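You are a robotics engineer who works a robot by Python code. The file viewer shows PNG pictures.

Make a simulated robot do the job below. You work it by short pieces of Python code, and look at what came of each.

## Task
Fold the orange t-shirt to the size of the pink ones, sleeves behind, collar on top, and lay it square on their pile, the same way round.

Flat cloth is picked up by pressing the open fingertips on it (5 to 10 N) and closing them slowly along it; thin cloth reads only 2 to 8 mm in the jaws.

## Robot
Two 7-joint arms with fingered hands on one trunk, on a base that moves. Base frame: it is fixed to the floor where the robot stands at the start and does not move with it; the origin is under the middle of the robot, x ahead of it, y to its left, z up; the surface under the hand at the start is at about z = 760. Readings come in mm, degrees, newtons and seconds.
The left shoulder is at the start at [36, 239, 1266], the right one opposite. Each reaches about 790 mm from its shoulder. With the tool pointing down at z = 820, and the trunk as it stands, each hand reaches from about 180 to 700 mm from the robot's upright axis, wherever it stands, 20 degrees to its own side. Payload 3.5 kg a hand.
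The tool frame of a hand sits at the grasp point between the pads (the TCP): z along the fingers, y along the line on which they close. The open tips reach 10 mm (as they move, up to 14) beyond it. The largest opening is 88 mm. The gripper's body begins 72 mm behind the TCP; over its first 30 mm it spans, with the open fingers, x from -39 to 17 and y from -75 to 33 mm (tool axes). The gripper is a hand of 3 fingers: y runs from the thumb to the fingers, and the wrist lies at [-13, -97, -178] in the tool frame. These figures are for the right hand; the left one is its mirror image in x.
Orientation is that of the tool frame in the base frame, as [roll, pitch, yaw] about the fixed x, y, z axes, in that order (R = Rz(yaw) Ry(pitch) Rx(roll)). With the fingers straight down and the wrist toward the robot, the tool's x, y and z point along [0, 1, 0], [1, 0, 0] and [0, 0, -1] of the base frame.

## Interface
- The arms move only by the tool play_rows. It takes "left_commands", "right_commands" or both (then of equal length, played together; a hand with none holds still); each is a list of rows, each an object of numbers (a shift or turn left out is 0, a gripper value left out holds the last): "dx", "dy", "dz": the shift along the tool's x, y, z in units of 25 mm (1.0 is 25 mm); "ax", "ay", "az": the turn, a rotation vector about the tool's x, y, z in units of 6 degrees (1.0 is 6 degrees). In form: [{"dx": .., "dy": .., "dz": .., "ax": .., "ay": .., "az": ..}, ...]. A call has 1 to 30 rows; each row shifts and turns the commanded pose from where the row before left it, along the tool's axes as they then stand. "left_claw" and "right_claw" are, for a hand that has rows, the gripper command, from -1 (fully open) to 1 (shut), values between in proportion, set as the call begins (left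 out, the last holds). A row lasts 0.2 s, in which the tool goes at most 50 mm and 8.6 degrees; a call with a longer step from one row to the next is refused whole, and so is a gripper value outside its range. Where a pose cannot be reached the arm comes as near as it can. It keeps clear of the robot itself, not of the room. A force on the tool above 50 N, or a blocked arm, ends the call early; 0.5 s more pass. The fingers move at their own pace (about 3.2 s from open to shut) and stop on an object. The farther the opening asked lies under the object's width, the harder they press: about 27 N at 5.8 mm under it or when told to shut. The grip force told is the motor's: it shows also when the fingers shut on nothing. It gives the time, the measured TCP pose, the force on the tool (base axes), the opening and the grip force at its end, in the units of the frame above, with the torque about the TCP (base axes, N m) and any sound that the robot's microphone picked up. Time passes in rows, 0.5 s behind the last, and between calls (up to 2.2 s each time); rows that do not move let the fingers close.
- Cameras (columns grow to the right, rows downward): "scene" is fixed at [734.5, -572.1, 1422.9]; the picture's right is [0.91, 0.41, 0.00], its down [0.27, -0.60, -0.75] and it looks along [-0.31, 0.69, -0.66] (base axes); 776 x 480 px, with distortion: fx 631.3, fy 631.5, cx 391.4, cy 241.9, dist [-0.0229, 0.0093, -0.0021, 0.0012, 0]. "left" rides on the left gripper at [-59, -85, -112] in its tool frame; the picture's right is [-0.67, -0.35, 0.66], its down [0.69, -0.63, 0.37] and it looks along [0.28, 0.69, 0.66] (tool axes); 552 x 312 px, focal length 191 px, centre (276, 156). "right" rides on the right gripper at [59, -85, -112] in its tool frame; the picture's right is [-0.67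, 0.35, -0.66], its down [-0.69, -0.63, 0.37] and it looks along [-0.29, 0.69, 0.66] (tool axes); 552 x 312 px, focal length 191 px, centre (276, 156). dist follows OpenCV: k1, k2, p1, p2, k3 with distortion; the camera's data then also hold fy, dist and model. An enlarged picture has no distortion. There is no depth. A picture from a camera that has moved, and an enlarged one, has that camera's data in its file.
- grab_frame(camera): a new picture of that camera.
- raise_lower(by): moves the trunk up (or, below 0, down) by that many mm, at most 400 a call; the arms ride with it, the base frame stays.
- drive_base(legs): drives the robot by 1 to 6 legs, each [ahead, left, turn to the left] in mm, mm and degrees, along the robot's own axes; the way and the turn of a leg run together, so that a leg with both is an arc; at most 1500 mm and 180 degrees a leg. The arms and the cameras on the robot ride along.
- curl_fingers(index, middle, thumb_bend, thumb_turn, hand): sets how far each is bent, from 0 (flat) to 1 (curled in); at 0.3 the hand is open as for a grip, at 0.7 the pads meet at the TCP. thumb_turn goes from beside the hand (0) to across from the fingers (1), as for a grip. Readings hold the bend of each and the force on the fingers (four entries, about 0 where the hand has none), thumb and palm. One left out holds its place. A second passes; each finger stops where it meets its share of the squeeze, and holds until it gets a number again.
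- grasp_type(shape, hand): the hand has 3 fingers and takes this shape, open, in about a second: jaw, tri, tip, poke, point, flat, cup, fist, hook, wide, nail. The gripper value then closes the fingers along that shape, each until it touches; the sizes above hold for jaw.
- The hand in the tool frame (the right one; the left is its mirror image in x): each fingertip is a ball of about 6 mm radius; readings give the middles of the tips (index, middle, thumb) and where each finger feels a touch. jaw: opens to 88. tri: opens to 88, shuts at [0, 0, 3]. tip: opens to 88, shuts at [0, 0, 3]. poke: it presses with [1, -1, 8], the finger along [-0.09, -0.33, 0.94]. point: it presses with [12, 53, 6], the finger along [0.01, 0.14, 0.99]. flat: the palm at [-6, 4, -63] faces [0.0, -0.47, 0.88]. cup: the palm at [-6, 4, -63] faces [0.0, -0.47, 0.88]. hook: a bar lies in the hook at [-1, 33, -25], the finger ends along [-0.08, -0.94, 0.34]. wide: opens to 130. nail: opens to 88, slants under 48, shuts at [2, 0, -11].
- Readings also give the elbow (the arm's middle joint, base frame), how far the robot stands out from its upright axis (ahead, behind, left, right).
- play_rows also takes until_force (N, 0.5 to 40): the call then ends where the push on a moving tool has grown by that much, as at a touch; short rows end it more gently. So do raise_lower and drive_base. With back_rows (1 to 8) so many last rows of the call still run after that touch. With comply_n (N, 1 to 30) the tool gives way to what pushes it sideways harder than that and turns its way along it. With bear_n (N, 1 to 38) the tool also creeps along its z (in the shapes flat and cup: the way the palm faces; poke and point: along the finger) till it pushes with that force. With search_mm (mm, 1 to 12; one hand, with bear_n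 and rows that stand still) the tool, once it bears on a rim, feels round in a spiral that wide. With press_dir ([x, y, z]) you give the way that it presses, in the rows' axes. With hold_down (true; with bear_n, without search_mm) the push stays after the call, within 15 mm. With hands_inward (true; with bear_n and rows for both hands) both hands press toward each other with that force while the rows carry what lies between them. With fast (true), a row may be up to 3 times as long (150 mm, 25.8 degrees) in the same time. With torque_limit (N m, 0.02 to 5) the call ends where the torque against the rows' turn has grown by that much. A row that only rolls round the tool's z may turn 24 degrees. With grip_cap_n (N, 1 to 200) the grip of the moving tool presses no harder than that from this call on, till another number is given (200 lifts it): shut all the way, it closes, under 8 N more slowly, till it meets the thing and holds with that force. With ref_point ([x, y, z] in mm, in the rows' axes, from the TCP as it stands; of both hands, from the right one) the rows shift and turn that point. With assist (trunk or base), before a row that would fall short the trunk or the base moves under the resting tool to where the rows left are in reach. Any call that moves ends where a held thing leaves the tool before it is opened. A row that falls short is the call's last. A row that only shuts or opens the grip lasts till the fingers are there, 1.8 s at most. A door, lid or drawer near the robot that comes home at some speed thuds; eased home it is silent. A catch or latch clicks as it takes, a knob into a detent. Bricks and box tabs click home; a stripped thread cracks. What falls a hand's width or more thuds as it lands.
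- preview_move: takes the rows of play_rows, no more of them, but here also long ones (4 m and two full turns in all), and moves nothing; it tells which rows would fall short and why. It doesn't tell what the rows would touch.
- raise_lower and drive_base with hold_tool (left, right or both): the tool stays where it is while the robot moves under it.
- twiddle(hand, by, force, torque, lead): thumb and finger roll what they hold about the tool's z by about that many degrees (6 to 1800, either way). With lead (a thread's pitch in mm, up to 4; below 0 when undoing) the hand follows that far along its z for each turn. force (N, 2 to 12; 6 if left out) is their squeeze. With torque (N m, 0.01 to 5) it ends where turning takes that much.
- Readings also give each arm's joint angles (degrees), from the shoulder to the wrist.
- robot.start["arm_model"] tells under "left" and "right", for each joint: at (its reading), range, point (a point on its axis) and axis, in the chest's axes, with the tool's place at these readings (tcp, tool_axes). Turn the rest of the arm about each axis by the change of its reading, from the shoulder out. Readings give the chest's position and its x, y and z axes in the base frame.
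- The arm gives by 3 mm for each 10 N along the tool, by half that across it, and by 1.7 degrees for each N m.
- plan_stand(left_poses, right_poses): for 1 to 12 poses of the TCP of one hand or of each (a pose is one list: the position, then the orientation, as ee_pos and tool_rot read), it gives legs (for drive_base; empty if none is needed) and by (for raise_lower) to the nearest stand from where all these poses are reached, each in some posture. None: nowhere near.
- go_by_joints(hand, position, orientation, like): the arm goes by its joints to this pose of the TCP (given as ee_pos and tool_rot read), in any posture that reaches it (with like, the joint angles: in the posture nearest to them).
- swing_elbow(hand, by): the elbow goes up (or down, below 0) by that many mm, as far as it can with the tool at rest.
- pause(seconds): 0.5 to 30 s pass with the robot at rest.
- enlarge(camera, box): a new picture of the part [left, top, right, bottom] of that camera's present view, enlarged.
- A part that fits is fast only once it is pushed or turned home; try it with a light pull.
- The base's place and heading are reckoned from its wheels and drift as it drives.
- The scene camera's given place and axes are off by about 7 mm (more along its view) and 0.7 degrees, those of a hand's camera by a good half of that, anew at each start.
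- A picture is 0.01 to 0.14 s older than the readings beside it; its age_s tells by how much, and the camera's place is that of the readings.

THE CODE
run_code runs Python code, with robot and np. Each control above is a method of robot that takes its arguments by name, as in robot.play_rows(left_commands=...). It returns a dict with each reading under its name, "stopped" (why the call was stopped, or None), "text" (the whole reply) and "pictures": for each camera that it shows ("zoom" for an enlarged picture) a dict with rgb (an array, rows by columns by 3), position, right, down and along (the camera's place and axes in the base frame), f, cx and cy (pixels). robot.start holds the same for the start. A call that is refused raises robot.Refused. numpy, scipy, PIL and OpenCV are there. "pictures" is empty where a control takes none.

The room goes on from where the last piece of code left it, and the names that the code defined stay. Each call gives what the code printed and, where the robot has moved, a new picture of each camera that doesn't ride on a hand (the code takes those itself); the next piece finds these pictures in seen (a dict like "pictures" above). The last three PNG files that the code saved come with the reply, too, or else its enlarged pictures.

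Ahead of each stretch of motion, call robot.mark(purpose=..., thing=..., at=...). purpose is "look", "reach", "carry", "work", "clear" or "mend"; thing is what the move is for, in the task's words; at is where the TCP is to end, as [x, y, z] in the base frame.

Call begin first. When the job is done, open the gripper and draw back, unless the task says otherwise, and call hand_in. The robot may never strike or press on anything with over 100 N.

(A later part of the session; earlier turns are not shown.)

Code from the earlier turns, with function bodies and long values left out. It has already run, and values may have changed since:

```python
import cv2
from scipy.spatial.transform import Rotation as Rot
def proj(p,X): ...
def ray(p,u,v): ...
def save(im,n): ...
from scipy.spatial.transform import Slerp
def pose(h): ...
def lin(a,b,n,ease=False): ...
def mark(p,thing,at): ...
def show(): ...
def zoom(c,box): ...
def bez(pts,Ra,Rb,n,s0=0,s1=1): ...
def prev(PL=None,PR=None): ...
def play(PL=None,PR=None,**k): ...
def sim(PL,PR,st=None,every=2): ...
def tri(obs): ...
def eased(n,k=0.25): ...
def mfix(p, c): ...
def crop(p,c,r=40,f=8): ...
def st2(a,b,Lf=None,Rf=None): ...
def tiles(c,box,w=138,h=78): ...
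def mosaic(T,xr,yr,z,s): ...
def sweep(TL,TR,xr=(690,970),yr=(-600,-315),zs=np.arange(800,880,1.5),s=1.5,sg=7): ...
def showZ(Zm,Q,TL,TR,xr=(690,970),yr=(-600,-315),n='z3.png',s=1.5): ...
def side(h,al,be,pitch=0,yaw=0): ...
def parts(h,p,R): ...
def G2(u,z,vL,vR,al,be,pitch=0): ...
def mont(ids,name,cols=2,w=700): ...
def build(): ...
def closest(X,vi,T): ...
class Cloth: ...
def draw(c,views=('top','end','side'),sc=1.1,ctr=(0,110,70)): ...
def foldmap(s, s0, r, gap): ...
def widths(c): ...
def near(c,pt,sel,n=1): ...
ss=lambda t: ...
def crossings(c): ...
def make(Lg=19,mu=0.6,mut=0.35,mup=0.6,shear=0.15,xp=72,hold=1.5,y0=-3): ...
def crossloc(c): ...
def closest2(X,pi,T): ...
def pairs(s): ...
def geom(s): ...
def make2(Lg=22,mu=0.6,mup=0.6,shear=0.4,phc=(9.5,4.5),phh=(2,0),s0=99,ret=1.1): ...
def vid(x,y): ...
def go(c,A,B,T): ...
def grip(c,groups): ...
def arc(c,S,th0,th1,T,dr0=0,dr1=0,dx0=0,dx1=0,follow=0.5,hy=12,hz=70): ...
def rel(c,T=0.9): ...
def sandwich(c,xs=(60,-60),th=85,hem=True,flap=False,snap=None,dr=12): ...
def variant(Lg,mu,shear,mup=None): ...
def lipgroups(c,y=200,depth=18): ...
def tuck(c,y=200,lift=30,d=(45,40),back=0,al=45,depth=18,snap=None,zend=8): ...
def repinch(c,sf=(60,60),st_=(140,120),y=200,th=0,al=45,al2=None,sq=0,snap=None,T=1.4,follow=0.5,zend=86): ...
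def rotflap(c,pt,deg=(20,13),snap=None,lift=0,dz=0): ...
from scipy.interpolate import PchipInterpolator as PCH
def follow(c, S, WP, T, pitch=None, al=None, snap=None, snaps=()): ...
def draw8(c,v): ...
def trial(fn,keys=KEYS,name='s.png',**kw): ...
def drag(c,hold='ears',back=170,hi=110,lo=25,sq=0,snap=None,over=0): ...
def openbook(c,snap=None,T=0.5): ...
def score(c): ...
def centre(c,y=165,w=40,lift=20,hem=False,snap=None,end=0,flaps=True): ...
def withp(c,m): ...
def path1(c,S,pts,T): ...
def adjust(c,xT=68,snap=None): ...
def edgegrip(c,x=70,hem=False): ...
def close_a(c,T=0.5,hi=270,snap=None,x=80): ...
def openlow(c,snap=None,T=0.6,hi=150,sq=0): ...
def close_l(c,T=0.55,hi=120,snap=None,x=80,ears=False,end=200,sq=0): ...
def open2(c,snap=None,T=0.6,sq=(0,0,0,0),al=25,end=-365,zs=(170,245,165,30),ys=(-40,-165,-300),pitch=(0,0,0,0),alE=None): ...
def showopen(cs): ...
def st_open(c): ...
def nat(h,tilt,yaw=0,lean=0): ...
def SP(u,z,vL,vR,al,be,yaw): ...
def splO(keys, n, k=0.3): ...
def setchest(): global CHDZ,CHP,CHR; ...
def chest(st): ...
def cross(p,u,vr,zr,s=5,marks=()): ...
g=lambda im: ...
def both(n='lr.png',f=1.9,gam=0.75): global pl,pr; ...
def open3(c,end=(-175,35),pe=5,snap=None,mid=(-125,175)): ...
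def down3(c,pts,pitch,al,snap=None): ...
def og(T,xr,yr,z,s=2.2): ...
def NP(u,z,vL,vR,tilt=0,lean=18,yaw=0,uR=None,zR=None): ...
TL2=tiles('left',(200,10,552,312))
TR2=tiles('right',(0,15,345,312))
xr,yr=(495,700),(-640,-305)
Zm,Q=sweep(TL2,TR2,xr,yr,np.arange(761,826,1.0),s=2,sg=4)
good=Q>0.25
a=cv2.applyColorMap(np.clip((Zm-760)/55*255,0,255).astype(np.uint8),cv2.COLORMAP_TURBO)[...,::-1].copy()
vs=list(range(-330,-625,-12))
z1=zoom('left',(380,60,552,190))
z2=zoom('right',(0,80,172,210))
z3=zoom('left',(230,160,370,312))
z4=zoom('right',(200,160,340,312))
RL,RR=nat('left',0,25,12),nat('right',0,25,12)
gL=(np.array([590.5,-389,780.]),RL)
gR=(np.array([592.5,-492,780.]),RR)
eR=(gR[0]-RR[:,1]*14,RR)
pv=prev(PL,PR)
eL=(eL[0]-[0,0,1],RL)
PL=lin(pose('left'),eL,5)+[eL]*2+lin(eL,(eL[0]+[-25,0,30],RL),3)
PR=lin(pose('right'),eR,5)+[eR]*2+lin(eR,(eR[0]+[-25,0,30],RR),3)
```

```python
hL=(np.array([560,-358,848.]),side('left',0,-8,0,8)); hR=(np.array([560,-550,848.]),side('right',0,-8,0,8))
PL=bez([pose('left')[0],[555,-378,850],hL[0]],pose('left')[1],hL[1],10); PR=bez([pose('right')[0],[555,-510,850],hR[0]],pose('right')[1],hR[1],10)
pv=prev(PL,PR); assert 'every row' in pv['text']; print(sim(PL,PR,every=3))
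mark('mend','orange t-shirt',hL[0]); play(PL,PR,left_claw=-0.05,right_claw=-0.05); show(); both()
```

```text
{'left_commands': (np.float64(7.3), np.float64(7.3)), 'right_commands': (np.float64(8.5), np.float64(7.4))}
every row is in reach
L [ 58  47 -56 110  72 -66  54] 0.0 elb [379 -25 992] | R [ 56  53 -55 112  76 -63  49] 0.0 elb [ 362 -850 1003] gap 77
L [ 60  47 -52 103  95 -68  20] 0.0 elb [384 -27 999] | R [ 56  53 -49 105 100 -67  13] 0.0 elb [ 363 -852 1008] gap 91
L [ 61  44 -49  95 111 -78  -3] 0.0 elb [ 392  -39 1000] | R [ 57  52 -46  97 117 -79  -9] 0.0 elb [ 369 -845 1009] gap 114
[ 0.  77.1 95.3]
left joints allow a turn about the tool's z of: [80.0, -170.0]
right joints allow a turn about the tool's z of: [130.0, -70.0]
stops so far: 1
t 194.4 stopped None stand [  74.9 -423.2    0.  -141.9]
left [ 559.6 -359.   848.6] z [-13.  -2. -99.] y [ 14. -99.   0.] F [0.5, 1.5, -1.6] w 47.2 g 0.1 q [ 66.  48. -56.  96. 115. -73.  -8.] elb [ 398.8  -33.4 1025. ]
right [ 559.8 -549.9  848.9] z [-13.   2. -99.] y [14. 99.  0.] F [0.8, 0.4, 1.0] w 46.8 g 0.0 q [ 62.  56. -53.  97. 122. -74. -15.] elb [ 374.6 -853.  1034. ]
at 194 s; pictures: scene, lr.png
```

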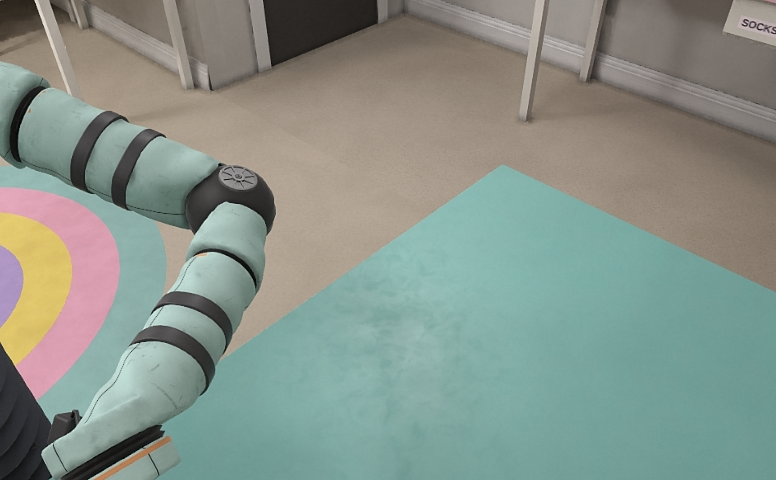

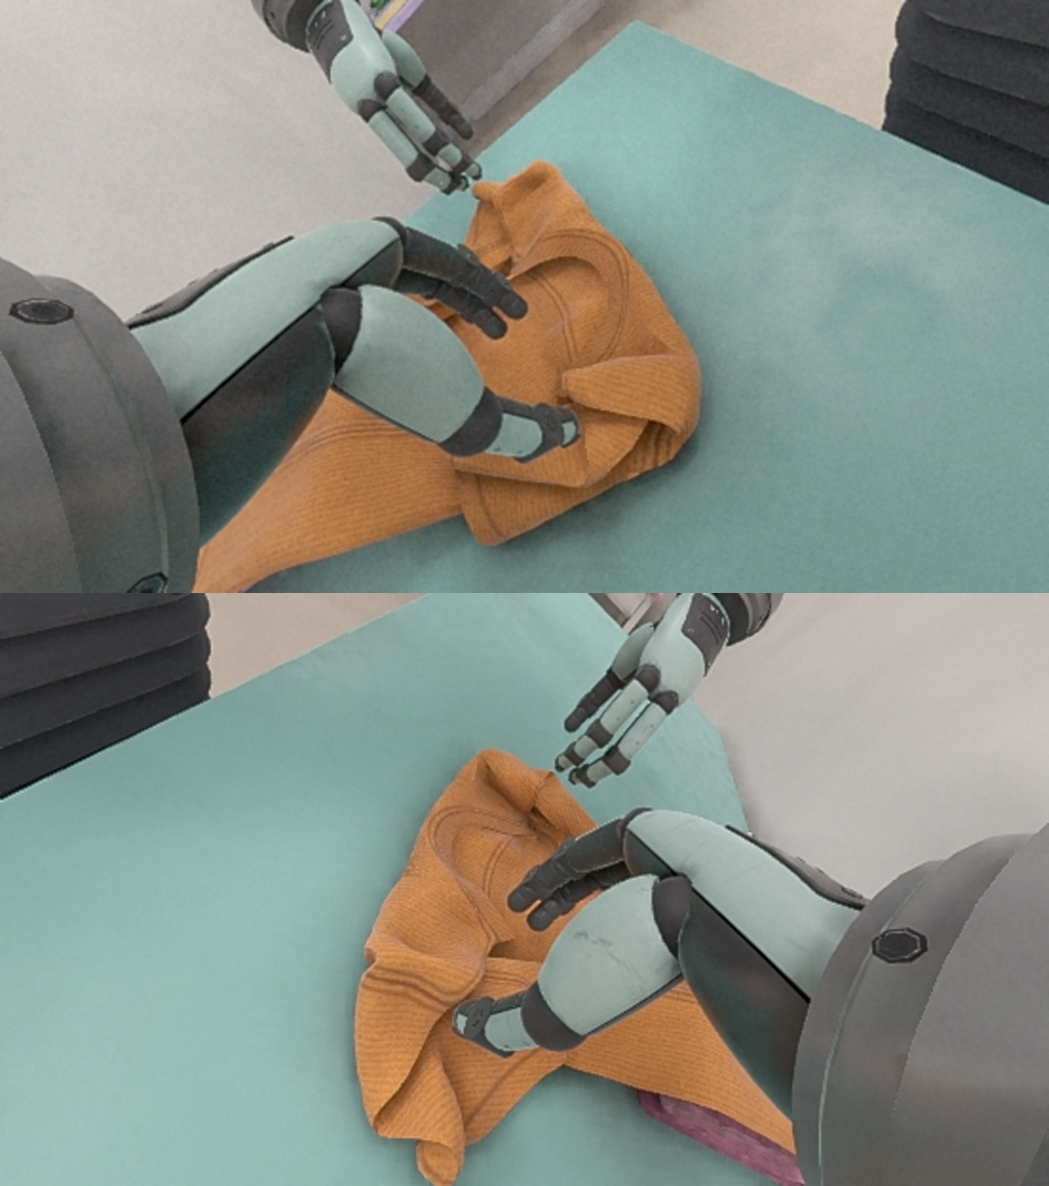

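```python
Z=[zoom('left',(270,160,380,260)),zoom('right',(225,70,325,130)),zoom('right',(175,160,305,300)),zoom('left',(235,75,325,150))]
def tick(z):
    im=(255*(z['rgb']/255.)**0.8).astype(np.uint8).copy()
    for x in range(0,552,50): cv2.line(im,(x,0),(x,6),(0,0,255),1); cv2.putText(im,str(x),(x+1,16),0,0.35,(0,0,255),1)
    for y in range(50,312,50): cv2.line(im,(0,y),(6,y),(0,0,255),1); cv2.putText(im,str(y),(8,y+4),0,0.35,(0,0,255),1)
    return im
save(cv2.resize(np.vstack([np.hstack([tick(Z[0]),tick(Z[1])]),np.hstack([tick(Z[2]),tick(Z[3])])]),None,fx=1.4,fy=1.4,interpolation=cv2.INTER_CUBIC),'zz.png')
```

```text
at 194 s; pictures: zz.png
```

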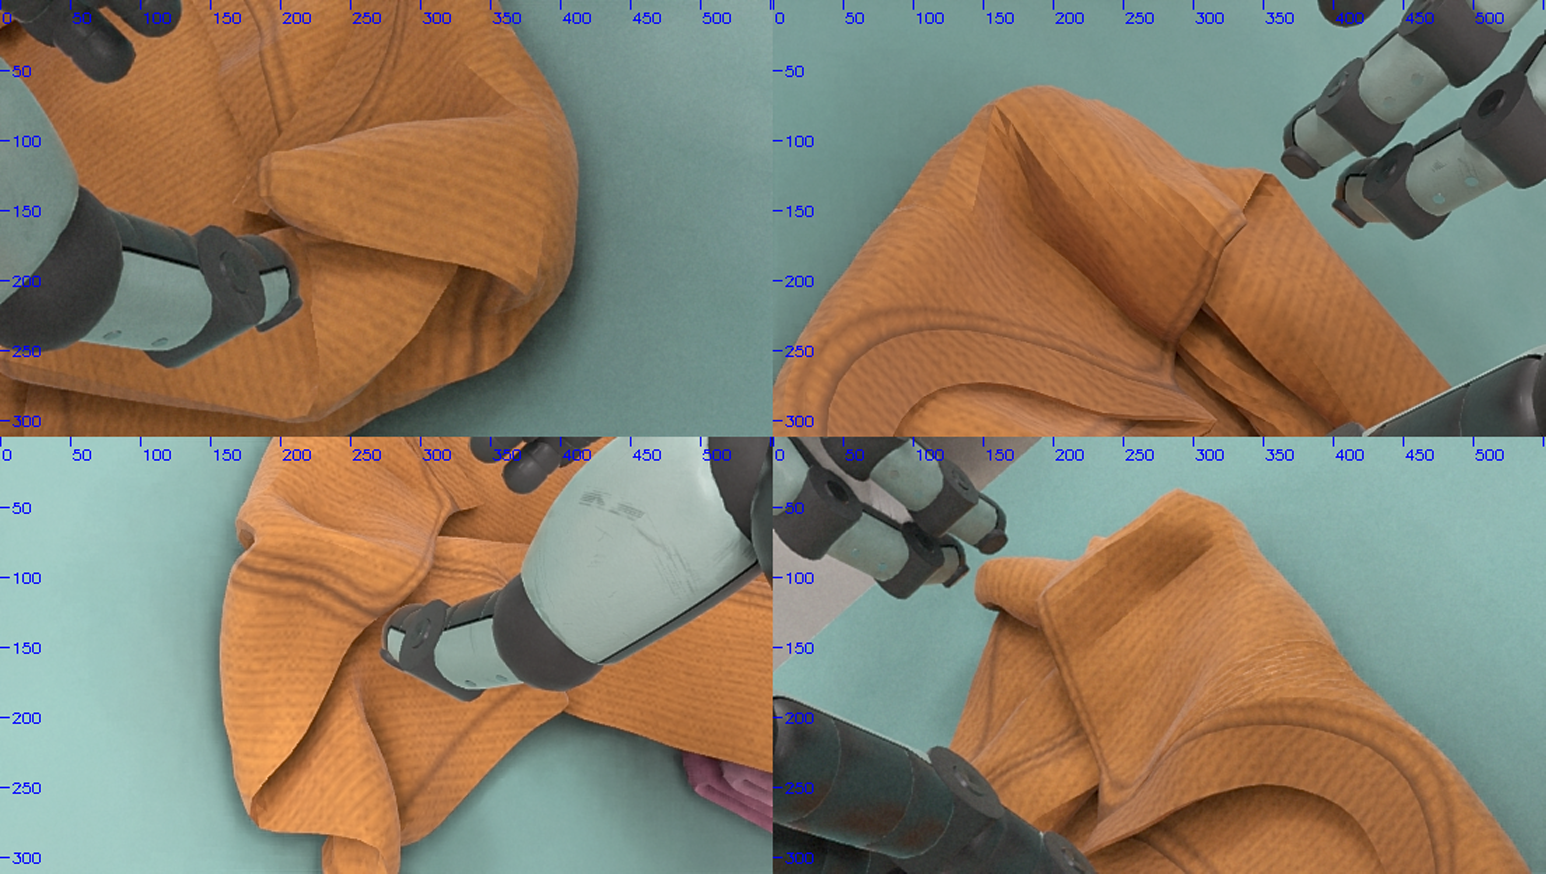

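```python
ZF=[mfix(z,c) for z,c in zip(Z,'lrrl')]
def T2(*o): 
    X,e=tri([(ZF[i]['position'],ray(ZF[i],x,y)) for i,x,y in o]); return X.round(1),e
print('L peak',T2((0,187,125),(1,336,157)))
print('L ridge near',T2((0,395,120),(1,190,62)))
print('L mid',T2((0,290,115),(1,268,95)))
print('L sleeve corner',T2((0,222,298),(1,352,125)))
print('R peak',T2((2,309,85),(3,192,113)))
print('R ridge near',T2((2,170,70),(3,287,40)))
print('R neck',T2((2,318,48),(3,240,252)))
```

```text
L peak (array([ 561.6, -364.8,  811.7]), [0.4, 0.4])
L ridge near (array([ 510.9, -344.9,  794. ]), [0.9, 0.9])
L mid (array([ 534.4, -354.4,  807.4]), [1.6, 1.6])
L sleeve corner (array([ 569.8, -320.7,  800.3]), [2.7, 2.7])
R peak (array([ 566.5, -541.1,  811.7]), [2.1, 2.1])
R ridge near (array([ 519.8, -558.2,  799.6]), [2.8, 2.8])
R neck (array([ 578.1, -499.2,  778.4]), [0.4, 0.4])
at 194 s; pictures: none, as the robot has not moved
```

```python
gL=(np.array([550,-357,801.]),side('left',-8,-12,0,0)); gR=(np.array([554,-546,799.]),side('right',0,-12,0,0))
PL=lin(pose('left'),gL,4,True); PR=lin(pose('right'),gR,4,True); pv=prev(PL,PR); assert 'every row' in pv['text']
mark('mend','orange t-shirt',gL[0]); play(PL,PR,left_claw=0.1,right_claw=0.05); show(); both()
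```

```text
{'left_commands': (np.float64(14.4), np.float64(3.6)), 'right_commands': (np.float64(15.0), np.float64(2.7))}
every row is in reach
left joints allow a turn about the tool's z of: [70.0, -170.0]
right joints allow a turn about the tool's z of: [140.0, -70.0]
stops so far: 1
t 195.7 stopped None stand [  74.9 -423.2    0.  -141.8]
left [ 550.  -355.9  800.6] z [-21.  14. -97.] y [ -0. -99. -14.] F [-0.3, -0.8, -0.8] w 39.4 g 0.0 q [ 68.  41. -62.  86. 119. -82. -12.] elb [ 412.9  -64.5 1015. ]
right [ 553.8 -546.5  798.3] z [-21.  -0. -98.] y [  0. 100.  -0.] F [0.0, -2.7, 3.1] w 41.7 g 0.1 q [ 60.  49. -56.  86. 127. -80. -26.] elb [ 382.7 -827.9 1006. ]
at 196 s; pictures: scene, lr.png
```

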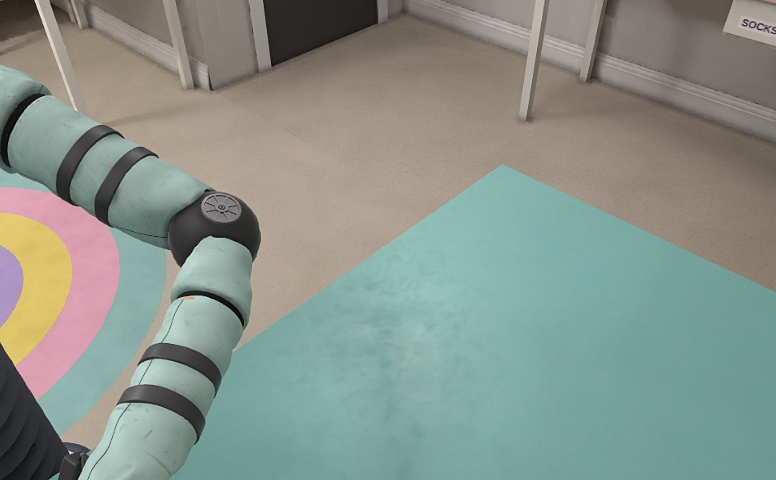

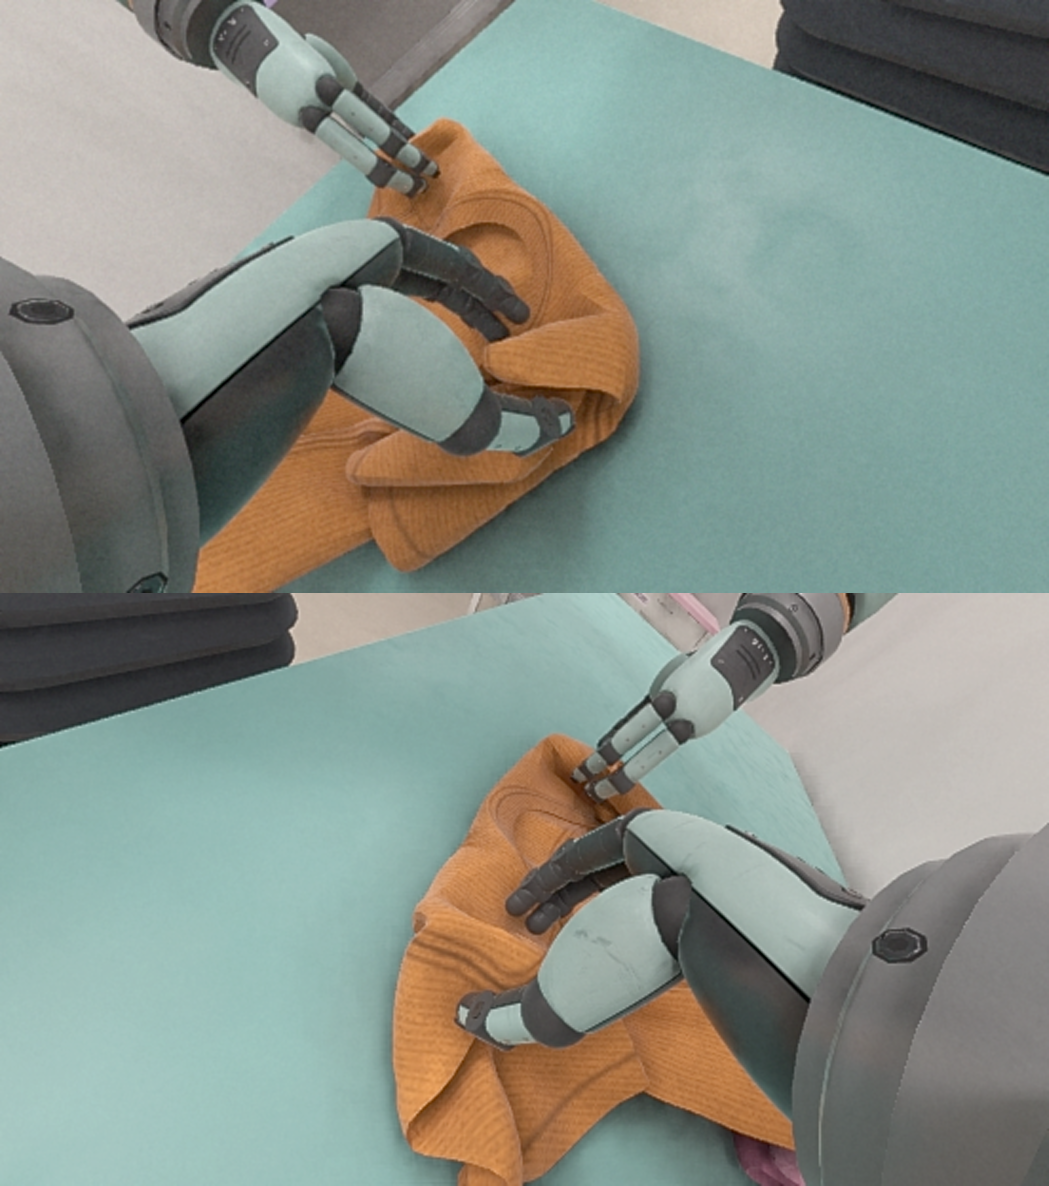

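```python
a=(gL[0]-[0,0,3],gL[1]); b=(gR[0]-[0,0,5],gR[1])
a2=(a[0]+[-18,0,24],side('left',-6,-2,0,0)); b2=(b[0]+[-18,0,28],side('right',-2,-2,0,0))
PL=lin(pose('left'),a,2)+[a]*7+lin(a,a2,3); PR=lin(pose('right'),b,2)+[b]*7+lin(b,b2,3)
mark('mend','orange t-shirt',[440,-357,795]); play(PL,PR,left_claw=1,right_claw=1); show(); both()
```

```text
left joints allow a turn about the tool's z of: [110.0, -120.0]
right joints allow a turn about the tool's z of: [120.0, -220.0]
stops so far: 1
t 198.7 stopped None stand [  74.9 -423.2    0.  -141.9]
left [ 532.  -357.5  822.6] z [ -4.  10. -99.] y [  0. -99. -10.] F [-0.1, 0.8, -1.5] w 0.0 g 27.0 q [ 66.  47. -60. 102. 108. -75.  -8.] elb [ 398.1  -34.7 1020. ]
right [ 537.1 -546.4  821.7] z [  -3.   -4. -100.] y [  0. 100.  -4.] F [0.5, -1.7, 0.6] w 0.0 g 27.5 q [ 59.  55. -54. 102. 114. -73. -20.] elb [ 365.8 -855.  1018.9]
at 199 s; pictures: scene, lr.png
```

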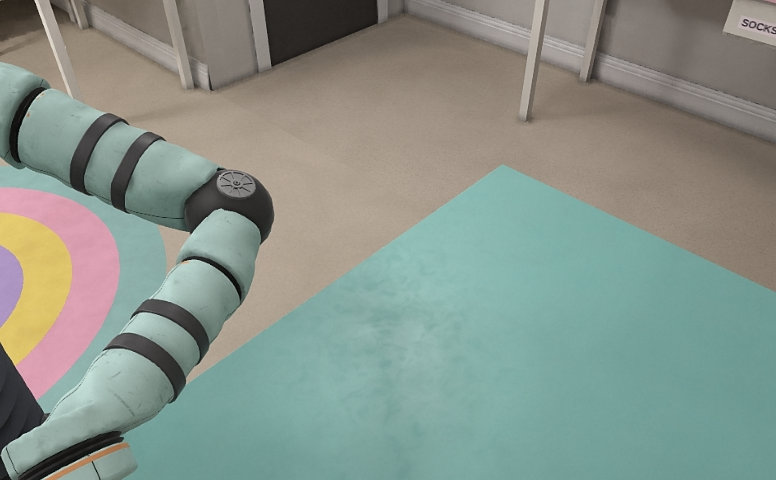

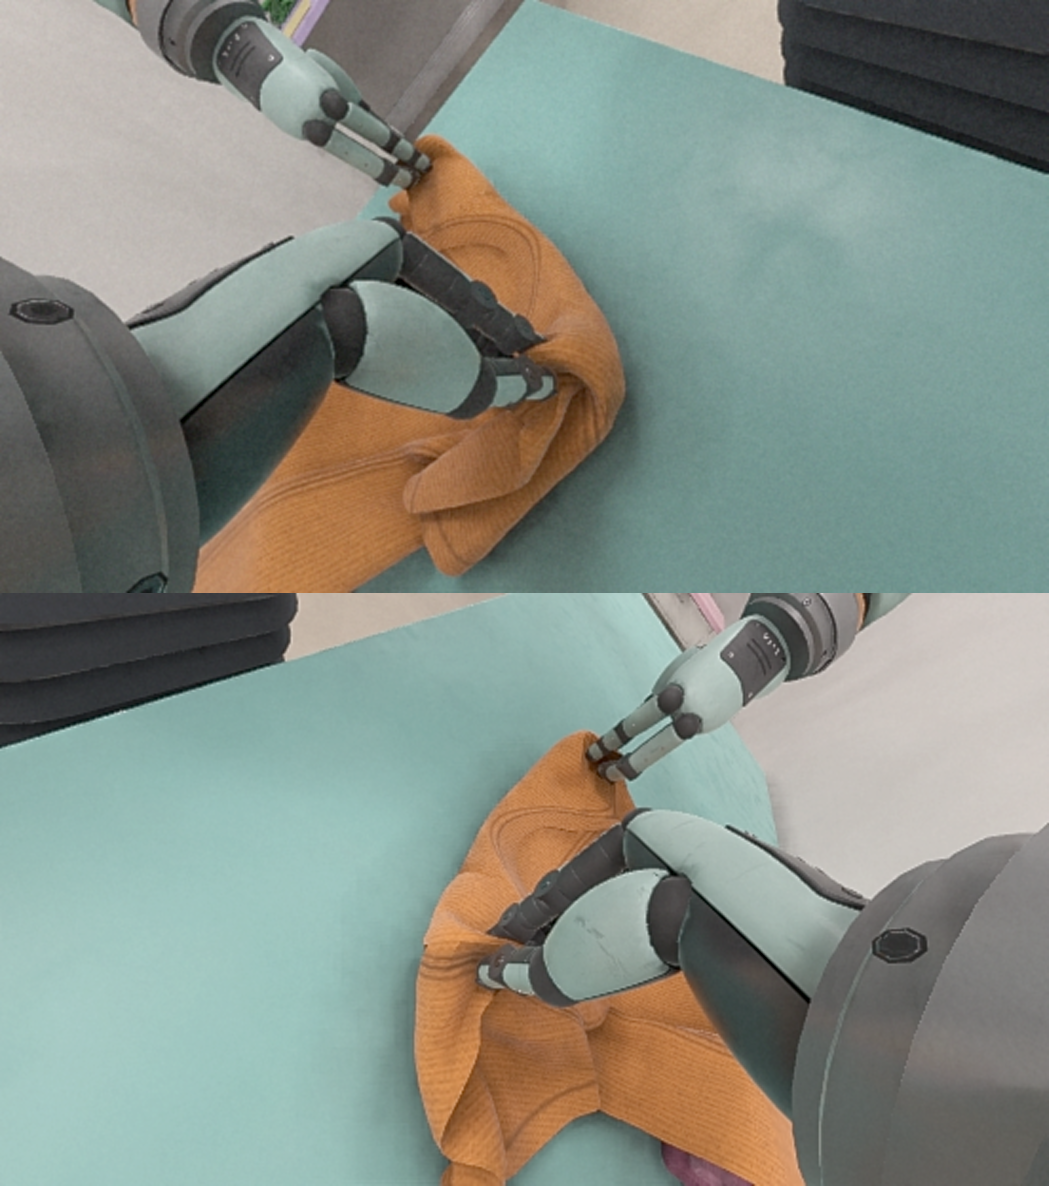

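```python
A,B=splO([(534,822,-357.5,-546.4,-4,-2,0),(495,846,-352,-553,-4,32,0),(458,800,-349,-556,-8,64,0)],12)
pv=prev(A,B); assert 'every row' in pv['text']; print(sim(A,B,every=3),parts('left',*A[-1])['camback'].round())
play(A,B); show(); both()
```

```text
{'left_commands': (np.float64(10.3), np.float64(6.8)), 'right_commands': (np.float64(10.9), np.float64(6.8))}
every row is in reach
L [ 57  52 -55 120  83 -70  -3] 0.0 elb [ 368   -4 1002] | R [ 50  60 -49 122  89 -67 -13] 0.0 elb [ 331 -883 1013] gap 111
L [ 45  51 -53 135  54 -72   1] 0.0 elb [325  10 963] | R [ 35  61 -42 137  59 -64 -11] 0.0 elb [ 277 -900  978] gap 119
L [ 32  49 -57 139  22 -67  -3] 0.0 elb [273  13 922] | R [ 18  56 -43 141  28 -56 -18] 0.0 elb [ 212 -898  935] gap 122
L [ 24  48 -63 135  -3 -59  -6] 0.0 elb [234  13 902] | R [  7  52 -44 137   4 -44 -24] 0.0 elb [ 159 -888  911] gap 123
[  0.  111.5 119.7] [ 310. -245.  811.]
left joints allow a turn about the tool's z of: [180.0, -100.0]
right joints allow a turn about the tool's z of: [70.0, -200.0]
stops so far: 1
t 202.3 stopped None stand [  74.9 -423.2    0.  -141.8]
left [ 458.7 -349.   799.5] z [ 90.   6. -43.] y [ -0. -99. -14.] F [-0.7, 1.1, 0.0] w 0.0 g 26.8 q [ 26.  49. -65. 136.  -4. -60.  -3.] elb [240.4  15.8 908. ]
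right [ 457.9 -555.9  800.5] z [ 90.  -6. -43.] y [ -0.  99. -14.] F [0.7, -0.6, 1.8] w 0.0 g 26.9 q [ 11.  55. -49. 138.   0. -45. -17.] elb [ 176.2 -897.4  924. ]
at 202 s; pictures: scene, lr.png
```

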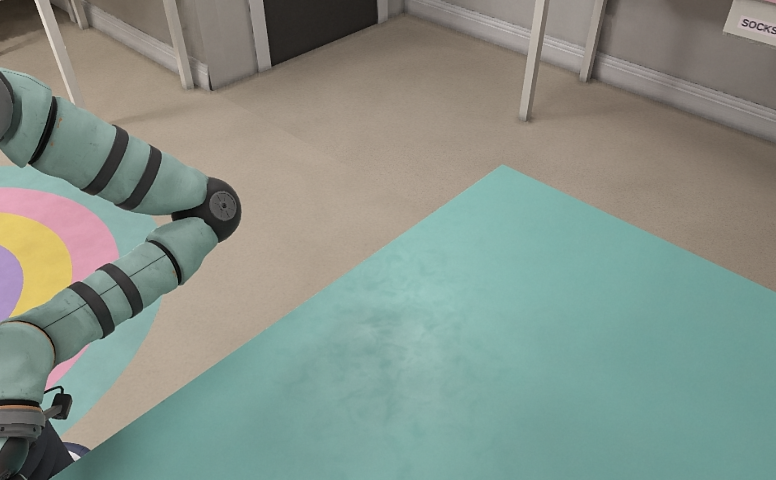

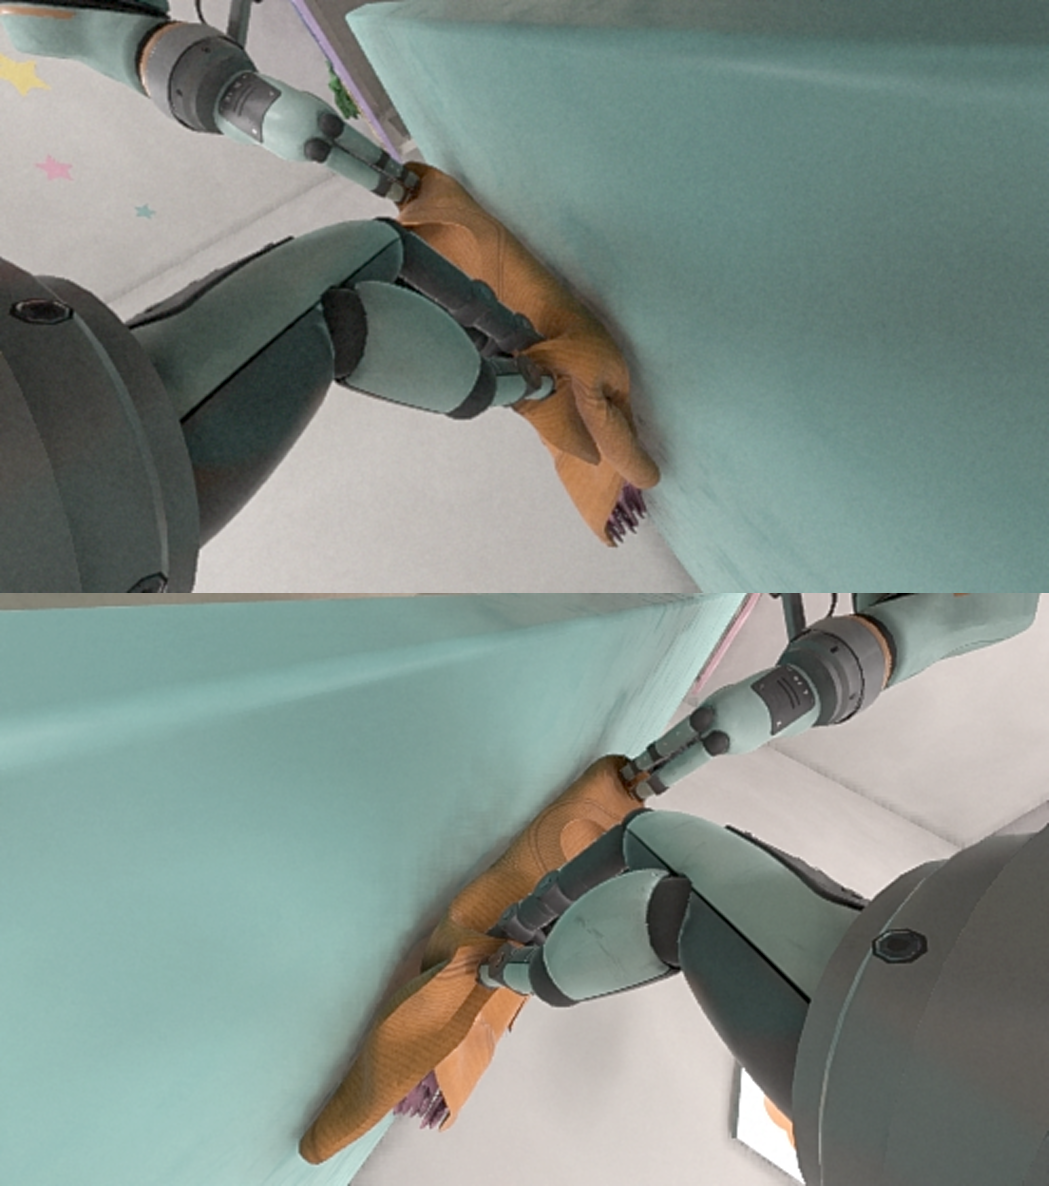

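```python
Z=[zoom('left',(190,70,350,270)),zoom('right',(190,70,360,270))]
def upright(p,ctr,f=900,size=(760,430)):
    p=dict(p); a=np.array(ctr,float)-p['position'];a/=np.linalg.norm(a); r=np.cross(a,[0,0,1]);r/=np.linalg.norm(r);d=np.cross(a,r)
    xx,yy=np.meshgrid(np.arange(size[0])-size[0]/2,np.arange(size[1])-size[1]/2); D=a+xx[...,None]/f*r+yy[...,None]/f*d
    q=dict(position=p['position'],right=r,down=d,along=a,f=f,cx=size[0]/2,cy=size[1]/2); return q,p['position']+100*D
def up_img(T,ctr,f=900,size=(760,430),gam=0.75):
    q,Pw=upright(T[0],ctr,f,size); acc=np.zeros(Pw.shape,np.float32);ws=np.zeros(Pw.shape[:2],np.float32)
    for p in T:
        uv=np.nan_to_num(proj(p,Pw),nan=-10).astype(np.float32); Hh,Ww=p['rgb'].shape[:2]; w=np.clip(np.minimum(np.minimum(uv[...,0],Ww-1-uv[...,0]),np.minimum(uv[...,1],Hh-1-uv[...,1])),0,20).astype(np.float32)
        acc+=cv2.remap(p['rgb'],uv[...,0],uv[...,1],cv2.INTER_CUBIC)*w[...,None];ws+=w
    q['rgb']=(255*(np.clip(acc/np.maximum(ws,1e-3)[...,None],0,255)/255)**gam).astype(np.uint8); return q
def tick(z):
    im=z['rgb'].copy()
    for x in range(0,im.shape[1],50): cv2.line(im,(x,0),(x,6),(0,0,255),1); cv2.putText(im,str(x),(x+1,16),0,0.35,(0,0,255),1)
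    for y in range(50,im.shape[0],50): cv2.line(im,(0,y),(6,y),(0,0,255),1); cv2.putText(im,str(y),(8,y+4),0,0.35,(0,0,255),1)
    return im
ZF=[up_img(tiles('left',(180,60,370,300)),(480,-430,795),800),up_img(tiles('right',(150,60,370,300)),(480,-475,795),800)]
save(np.vstack([tick(z) for z in ZF]),'u.png'); print([z['position'] for z in ZF])
```

```text
[array([ 333.4, -264.2,  803.8]), array([ 333.7, -641.3,  813.7])]
at 203 s; pictures: u.png
```

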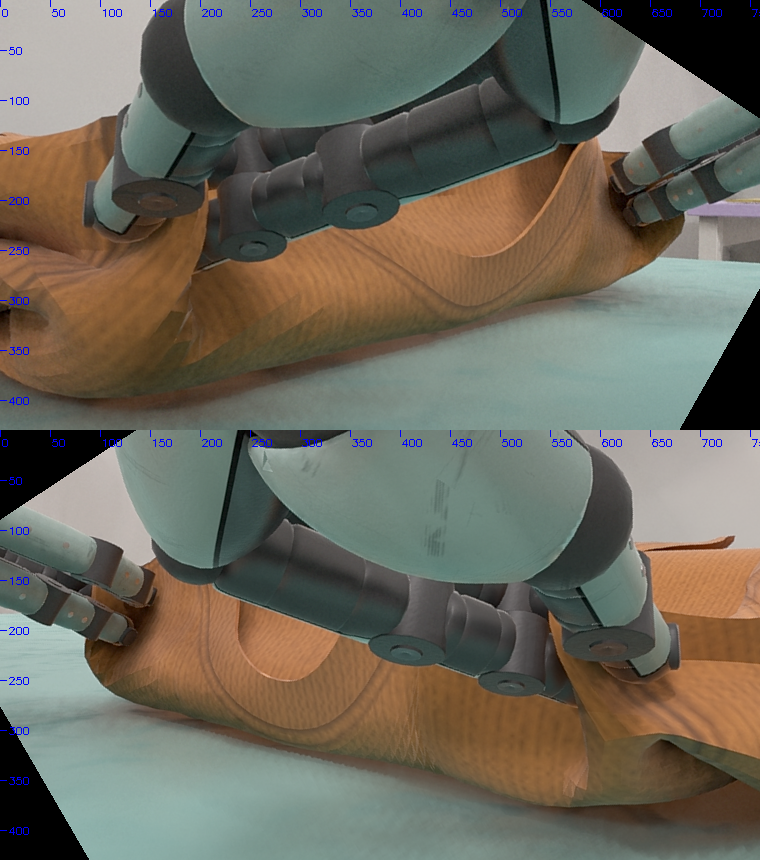

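```python
a,b=pose('left'),pose('right'); l1=SP(452,788,-349,-556,-10,70,0)
hL=(np.array([520,-300,915.]),side('left',0,15,0,5)); hR=(np.array([520,-605,915.]),side('right',0,15,0,5))
PL=lin(a,l1[0],2)+[l1[0]]*2+bez([l1[0][0],l1[0][0]+[-35,15,10],[425,-305,880],hL[0]],l1[0][1],hL[1],11); PR=lin(b,l1[1],2)+[l1[1]]*2+bez([l1[1][0],l1[1][0]+[-35,-15,10],[425,-600,880],hR[0]],l1[1][1],hR[1],11)
pv=prev(PL,PR); print(sim(PL,PR,every=2),parts('left',*l1[0])['cam'].round())
```

```text
{'left_commands': (np.float64(23.8), np.float64(6.7)), 'right_commands': (np.float64(23.8), np.float64(6.7))}
left hand would fall short: row 9, 10, 11, 12 (row 9: joint 4 at its end (1 is at the shoulder); short by 15.0 mm and 5.0 degrees; another posture of the arm reaches the last pose; with assist the robot looks for a place from which the rows are in reach)
right hand would fall short: row 8, 9, 10, 11, 12, 13, 14, 15 (row 8: joint 4 at its end (1 is at the shoulder); short by 6.0 mm and 2.0 degrees; another posture of the arm reaches the last pose; with assist the robot looks for a place from which the rows are in reach)
L [ 23  48 -67 133 -16 -57  -3] 0.0 elb [225  13 898] | R [  6  52 -49 134 -14 -39 -19] 0.0 elb [ 151 -888  911] gap 124
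L [ 23  48 -67 133 -16 -57  -3] 0.0 elb [225  13 898] | R [  6  52 -49 134 -14 -39 -19] 0.0 elb [ 151 -888  911] gap 124
L [ 24  50 -66 137  -5 -61  -2] 0.0 elb [230  21 907] | R [  8  56 -49 139  -2 -45 -17] 0.0 elb [ 161 -901  927] gap 135
L [-11   6 -22 142  40 -80 -68] 0.5 elb [  54 -165  824] | R [-15 -10  -2 142  61 -93 -87] 7.1 elb [  42 -612  832] gap 157
L [   1  -21   -4  142   60 -127  -56] 11.7 elb [ 123 -293  832] | R [   3   12    0  142   79 -111  -43] 14.5 elb [ 135 -726  818] gap 185
L [  21    6   -4  139   91 -141   -6] 0.0 elb [ 230 -165  824] | R [  18   29   -1  139   96 -117  -13] 0.0 elb [ 221 -802  856] gap 210
L [  34   17   -3  128  105 -139    8] 0.0 elb [ 299 -120  860] | R [  30   36   -2  128  108 -118   -3] 0.0 elb [ 281 -825  896] gap 223
[ 14.5 123.6 127.5] [ 327. -262.  786.]
at 203 s; pictures: scene
```

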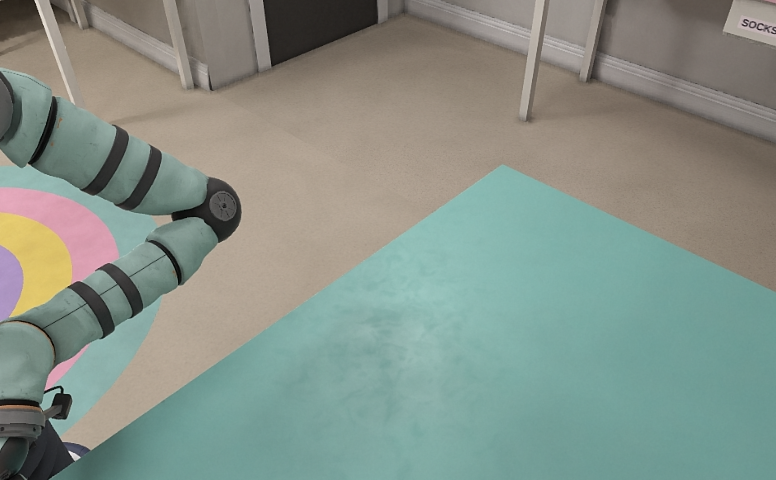

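```python
from scipy.interpolate import CubicSpline
def spl(keys,n,k=0.3,w=0.9):
    # keys: list of (p,R); first is the start pose
    Pp=np.array([q[0] for q in keys],float); Rs=Rot.from_matrix([q[1] for q in keys]); ang=np.degrees((Rs[1:]*Rs[:-1].inv()).magnitude())
    s=np.r_[0,np.cumsum(np.sqrt(np.linalg.norm(np.diff(Pp,axis=0),axis=1)**2+(ang*4*w)**2)+1e-6)]; s/=s[-1]
    c=PCH(s,Pp); sl=Slerp(s,Rs); return [(c(t),sl(min(t,1)).as_matrix()) for t in eased(n,k)]
k1=SP(432,792,-343,-562,-10,68,0);k2=SP(435,820,-290,-615,-8,48,0);k3=SP(470,870,-275,-630,-3,28,3);k4=SP(540,915,-295,-610,0,15,5)
PL=lin(a,l1[0],2)+[l1[0]]*2+spl([l1[0],k1[0],k2[0],k3[0],k4[0]],11); PR=lin(b,l1[1],2)+[l1[1]]*2+spl([l1[1],k1[1],k2[1],k3[1],k4[1]],11)
pv=prev(PL,PR); print(sim(PL,PR,every=2))
if 'every row' in pv['text']:
    mark('mend','orange t-shirt',k4[0][0]); play(PL,PR,left_claw=0.1,right_claw=0.1); show(); both()
```

```text
{'left_commands': (np.float64(24.4), np.float64(7.0)), 'right_commands': (np.float64(24.4), np.float64(7.0))}
left hand would fall short: row 9, 10, 11, 12, 13, 14, 15 (row 9: joint 4 at its end (1 is at the shoulder); short by 17.0 mm and 7.0 degrees; another posture of the arm reaches the last pose; with assist the robot looks for a place from which the rows are in reach)
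right hand would fall short: row 8, 9 (row 8: joint 4 at its end (1 is at the shoulder); short by 5.0 mm and 2.0 degrees; another posture of the arm reaches the last pose; with assist the robot looks for a place from which the rows are in reach)
L [ 23  48 -67 133 -16 -57  -3] 0.0 elb [225  13 898] | R [  6  52 -49 134 -14 -39 -19] 0.0 elb [ 151 -888  911] gap 124
L [ 23  48 -67 133 -16 -57  -3] 0.0 elb [225  13 898] | R [  6  52 -49 134 -14 -39 -19] 0.0 elb [ 151 -888  911] gap 124
L [ 23  52 -66 140  -5 -62  -2] 0.0 elb [224  32 916] | R [  6  59 -48 141  -2 -44 -16] 0.0 elb [ 154 -911  941] gap 160
L [ -14  -21   -3  142   55 -103  -89] 6.6 elb [  56 -293  844] | R [-12  15  -2 142  66 -84 -73] 6.6 elb [  53 -742  835] gap 232
L [   6   -4    0  142   75 -128  -41] 5.5 elb [ 146 -206  812] | R [  3  31   0 142  81 -98 -39] 1.9 elb [ 137 -819  854] gap 261
L [  22   14   -1  136   95 -134   -8] 0.0 elb [ 238 -119  833] | R [  18   43   -2  135   97 -102  -19] 0.0 elb [ 218 -860  896] gap 269
L [  34   20   -3  125  104 -134    3] 0.0 elb [ 302 -103  867] | R [  31   46   -7  124  106 -105  -11] 0.0 elb [ 280 -860  927] gap 250
[  6.6 123.6 123.9]
at 203 s; pictures: scene
```

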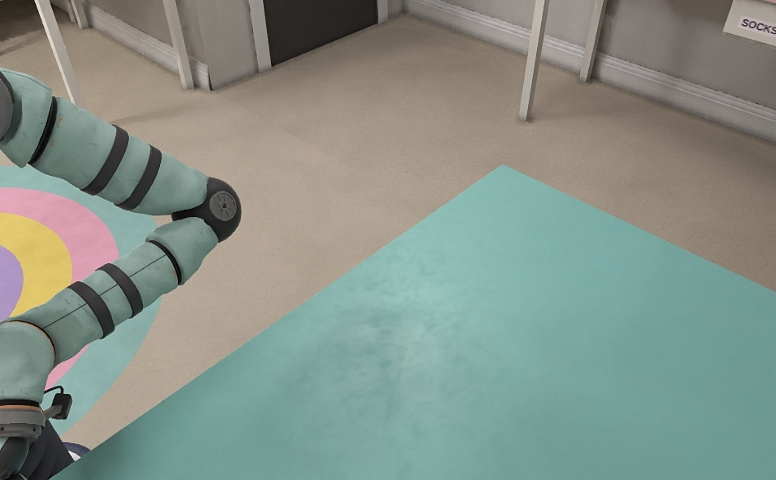

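```python
k1=SP(434,789,-341,-564,-10,70,0);k2=SP(455,797,-285,-622,-8,62,0);k3=SP(520,845,-275,-630,-3,36,3);k4=SP(570,912,-295,-610,0,15,5)
PL=lin(a,l1[0],2)+[l1[0]]*2+spl([l1[0],k1[0],k2[0],k3[0],k4[0]],12); PR=lin(b,l1[1],2)+[l1[1]]*2+spl([l1[1],k1[1],k2[1],k3[1],k4[1]],12)
pv=prev(PL,PR); print(sim(PL,PR,every=2))
if 'every row' in pv['text']:
    mark('mend','orange t-shirt',k4[0][0]); play(PL,PR,left_claw=0.1,right_claw=0.1); show(); both()
```

```text
{'left_commands': (np.float64(29.1), np.float64(6.7)), 'right_commands': (np.float64(29.8), np.float64(6.7))}
every row is in reach
L [ 23  48 -67 133 -16 -57  -3] 0.0 elb [225  13 898] | R [  6  52 -49 134 -14 -39 -19] 0.0 elb [ 151 -888  911] gap 124
L [ 23  48 -67 133 -16 -57  -3] 0.0 elb [225  13 898] | R [  6  52 -49 134 -14 -39 -19] 0.0 elb [ 151 -888  911] gap 124
L [ 20  55 -66 137 -15 -54  -1] 0.0 elb [212  41 922] | R [  2  59 -45 137 -12 -35 -16] 0.0 elb [ 136 -913  942] gap 185
L [ 26  65 -62 139  -1 -49   3] 0.0 elb [233  69 971] | R [  8  71 -42 137   2 -32 -11] 0.0 elb [ 168 -940  994] gap 256
L [ 42  70 -63 137  27 -48   4] 0.0 elb [ 282   72 1022] | R [ 27  79 -49 136  32 -35 -10] 0.0 elb [ 229 -946 1045] gap 266
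L [ 57  73 -65 131  57 -45  -2] 0.0 elb [ 317   65 1070] | R [ 45  81 -54 129  68 -37 -21] 0.0 elb [ 269 -939 1082] gap 269
L [ 67  71 -65 122  85 -48 -12] 0.0 elb [ 343   52 1094] | R [ 56  78 -54 121  96 -48 -28] 0.0 elb [ 300 -926 1093] gap 257
L [ 73  68 -63 113 104 -55 -16] 0.0 elb [ 364   34 1106] | R [ 64  74 -54 113 113 -58 -27] 0.0 elb [ 328 -910 1100] gap 236
[  0.  123.6 112.5]
left joints allow a turn about the tool's z of: [230.0, -110.0]
right joints allow a turn about the tool's z of: [120.0, -230.0]
stops so far: 1
t 206.2 stopped None stand [  74.8 -423.3    0.  -139.5]
left [ 569.8 -293.7  912.2] z [ 26.   3. -97.] y [   9. -100.   -0.] F [-0.3, -0.4, -1.4] w 39.8 g 0.1 q [ 79.  70. -71. 114. 105. -50. -17.] elb [ 363.1   34.6 1130. ]
right [ 569.7 -610.3  911.9] z [ 26.  -3. -97.] y [  9. 100.  -0.] F [-0.2, -1.1, 0.1] w 40.6 g 0.0 q [ 71.  77. -64. 114. 114. -52. -29.] elb [ 328.1 -910.7 1128. ]
at 206 s; pictures: scene, lr.png
```

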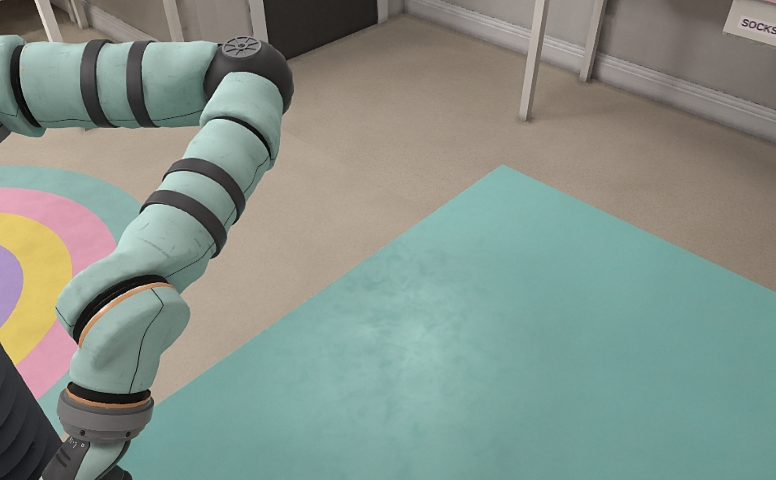

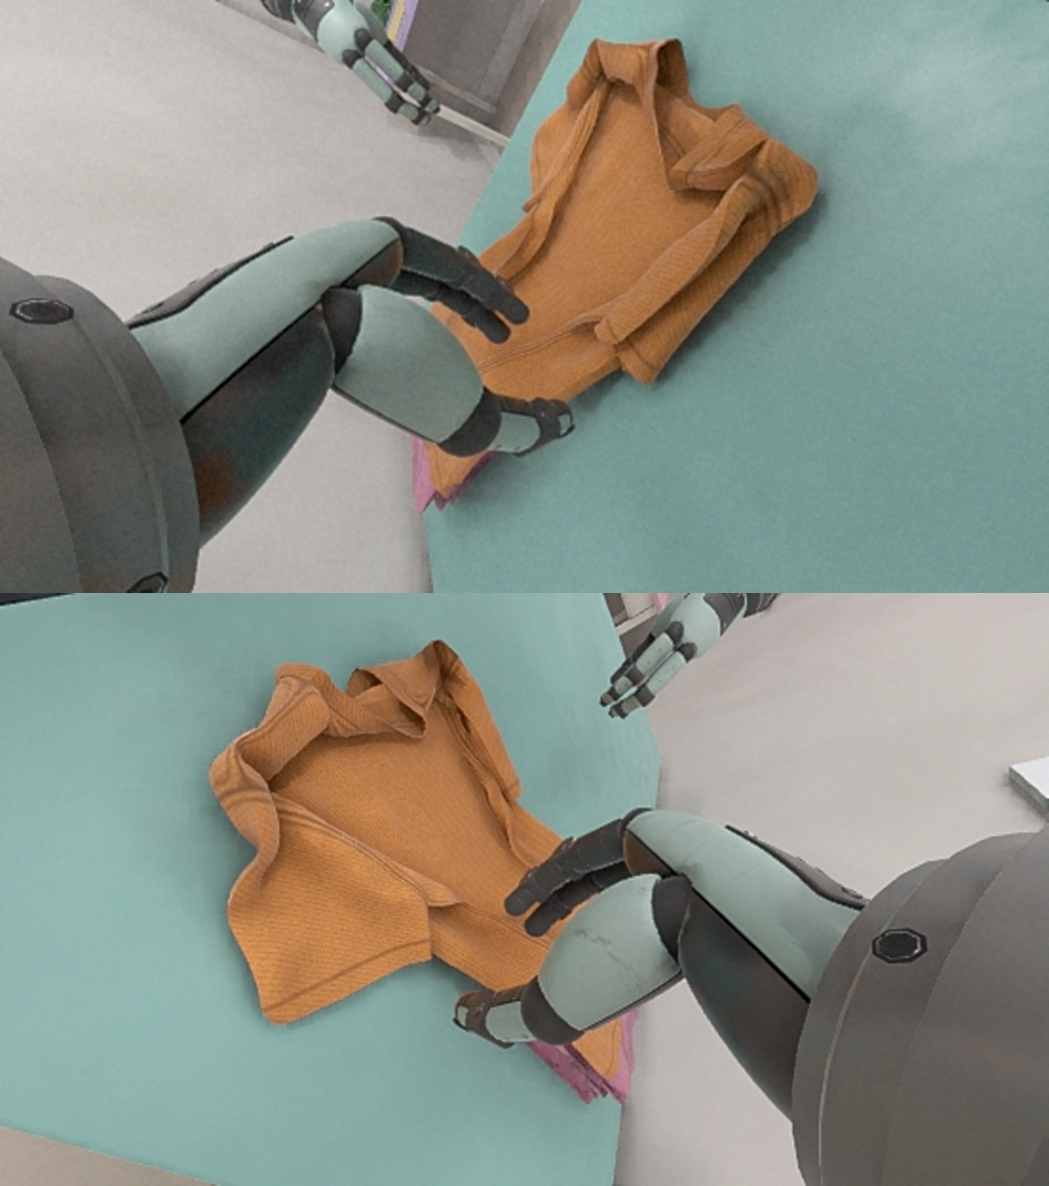

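```python
TLs=tiles('left',(215,10,440,280)); TRs=tiles('right',(105,15,340,280))
save(np.hstack([og(T,(390,740),(-680,-290),778,2.1) for T in(TLs,TRs)]),'o.png')
ZF=[up_img(TLs,(480,-440,780),900,(800,600)),up_img(TRs,(480,-470,780),900,(800,600))]
save(np.hstack([tick(z) for z in ZF]),'u.png'); print([z['position'] for z in ZF])
```

```text
[array([ 474.5, -218.4, 1002.6]), array([ 481.4, -688. , 1007.9])]
at 206 s; pictures: o.png, u.png
```

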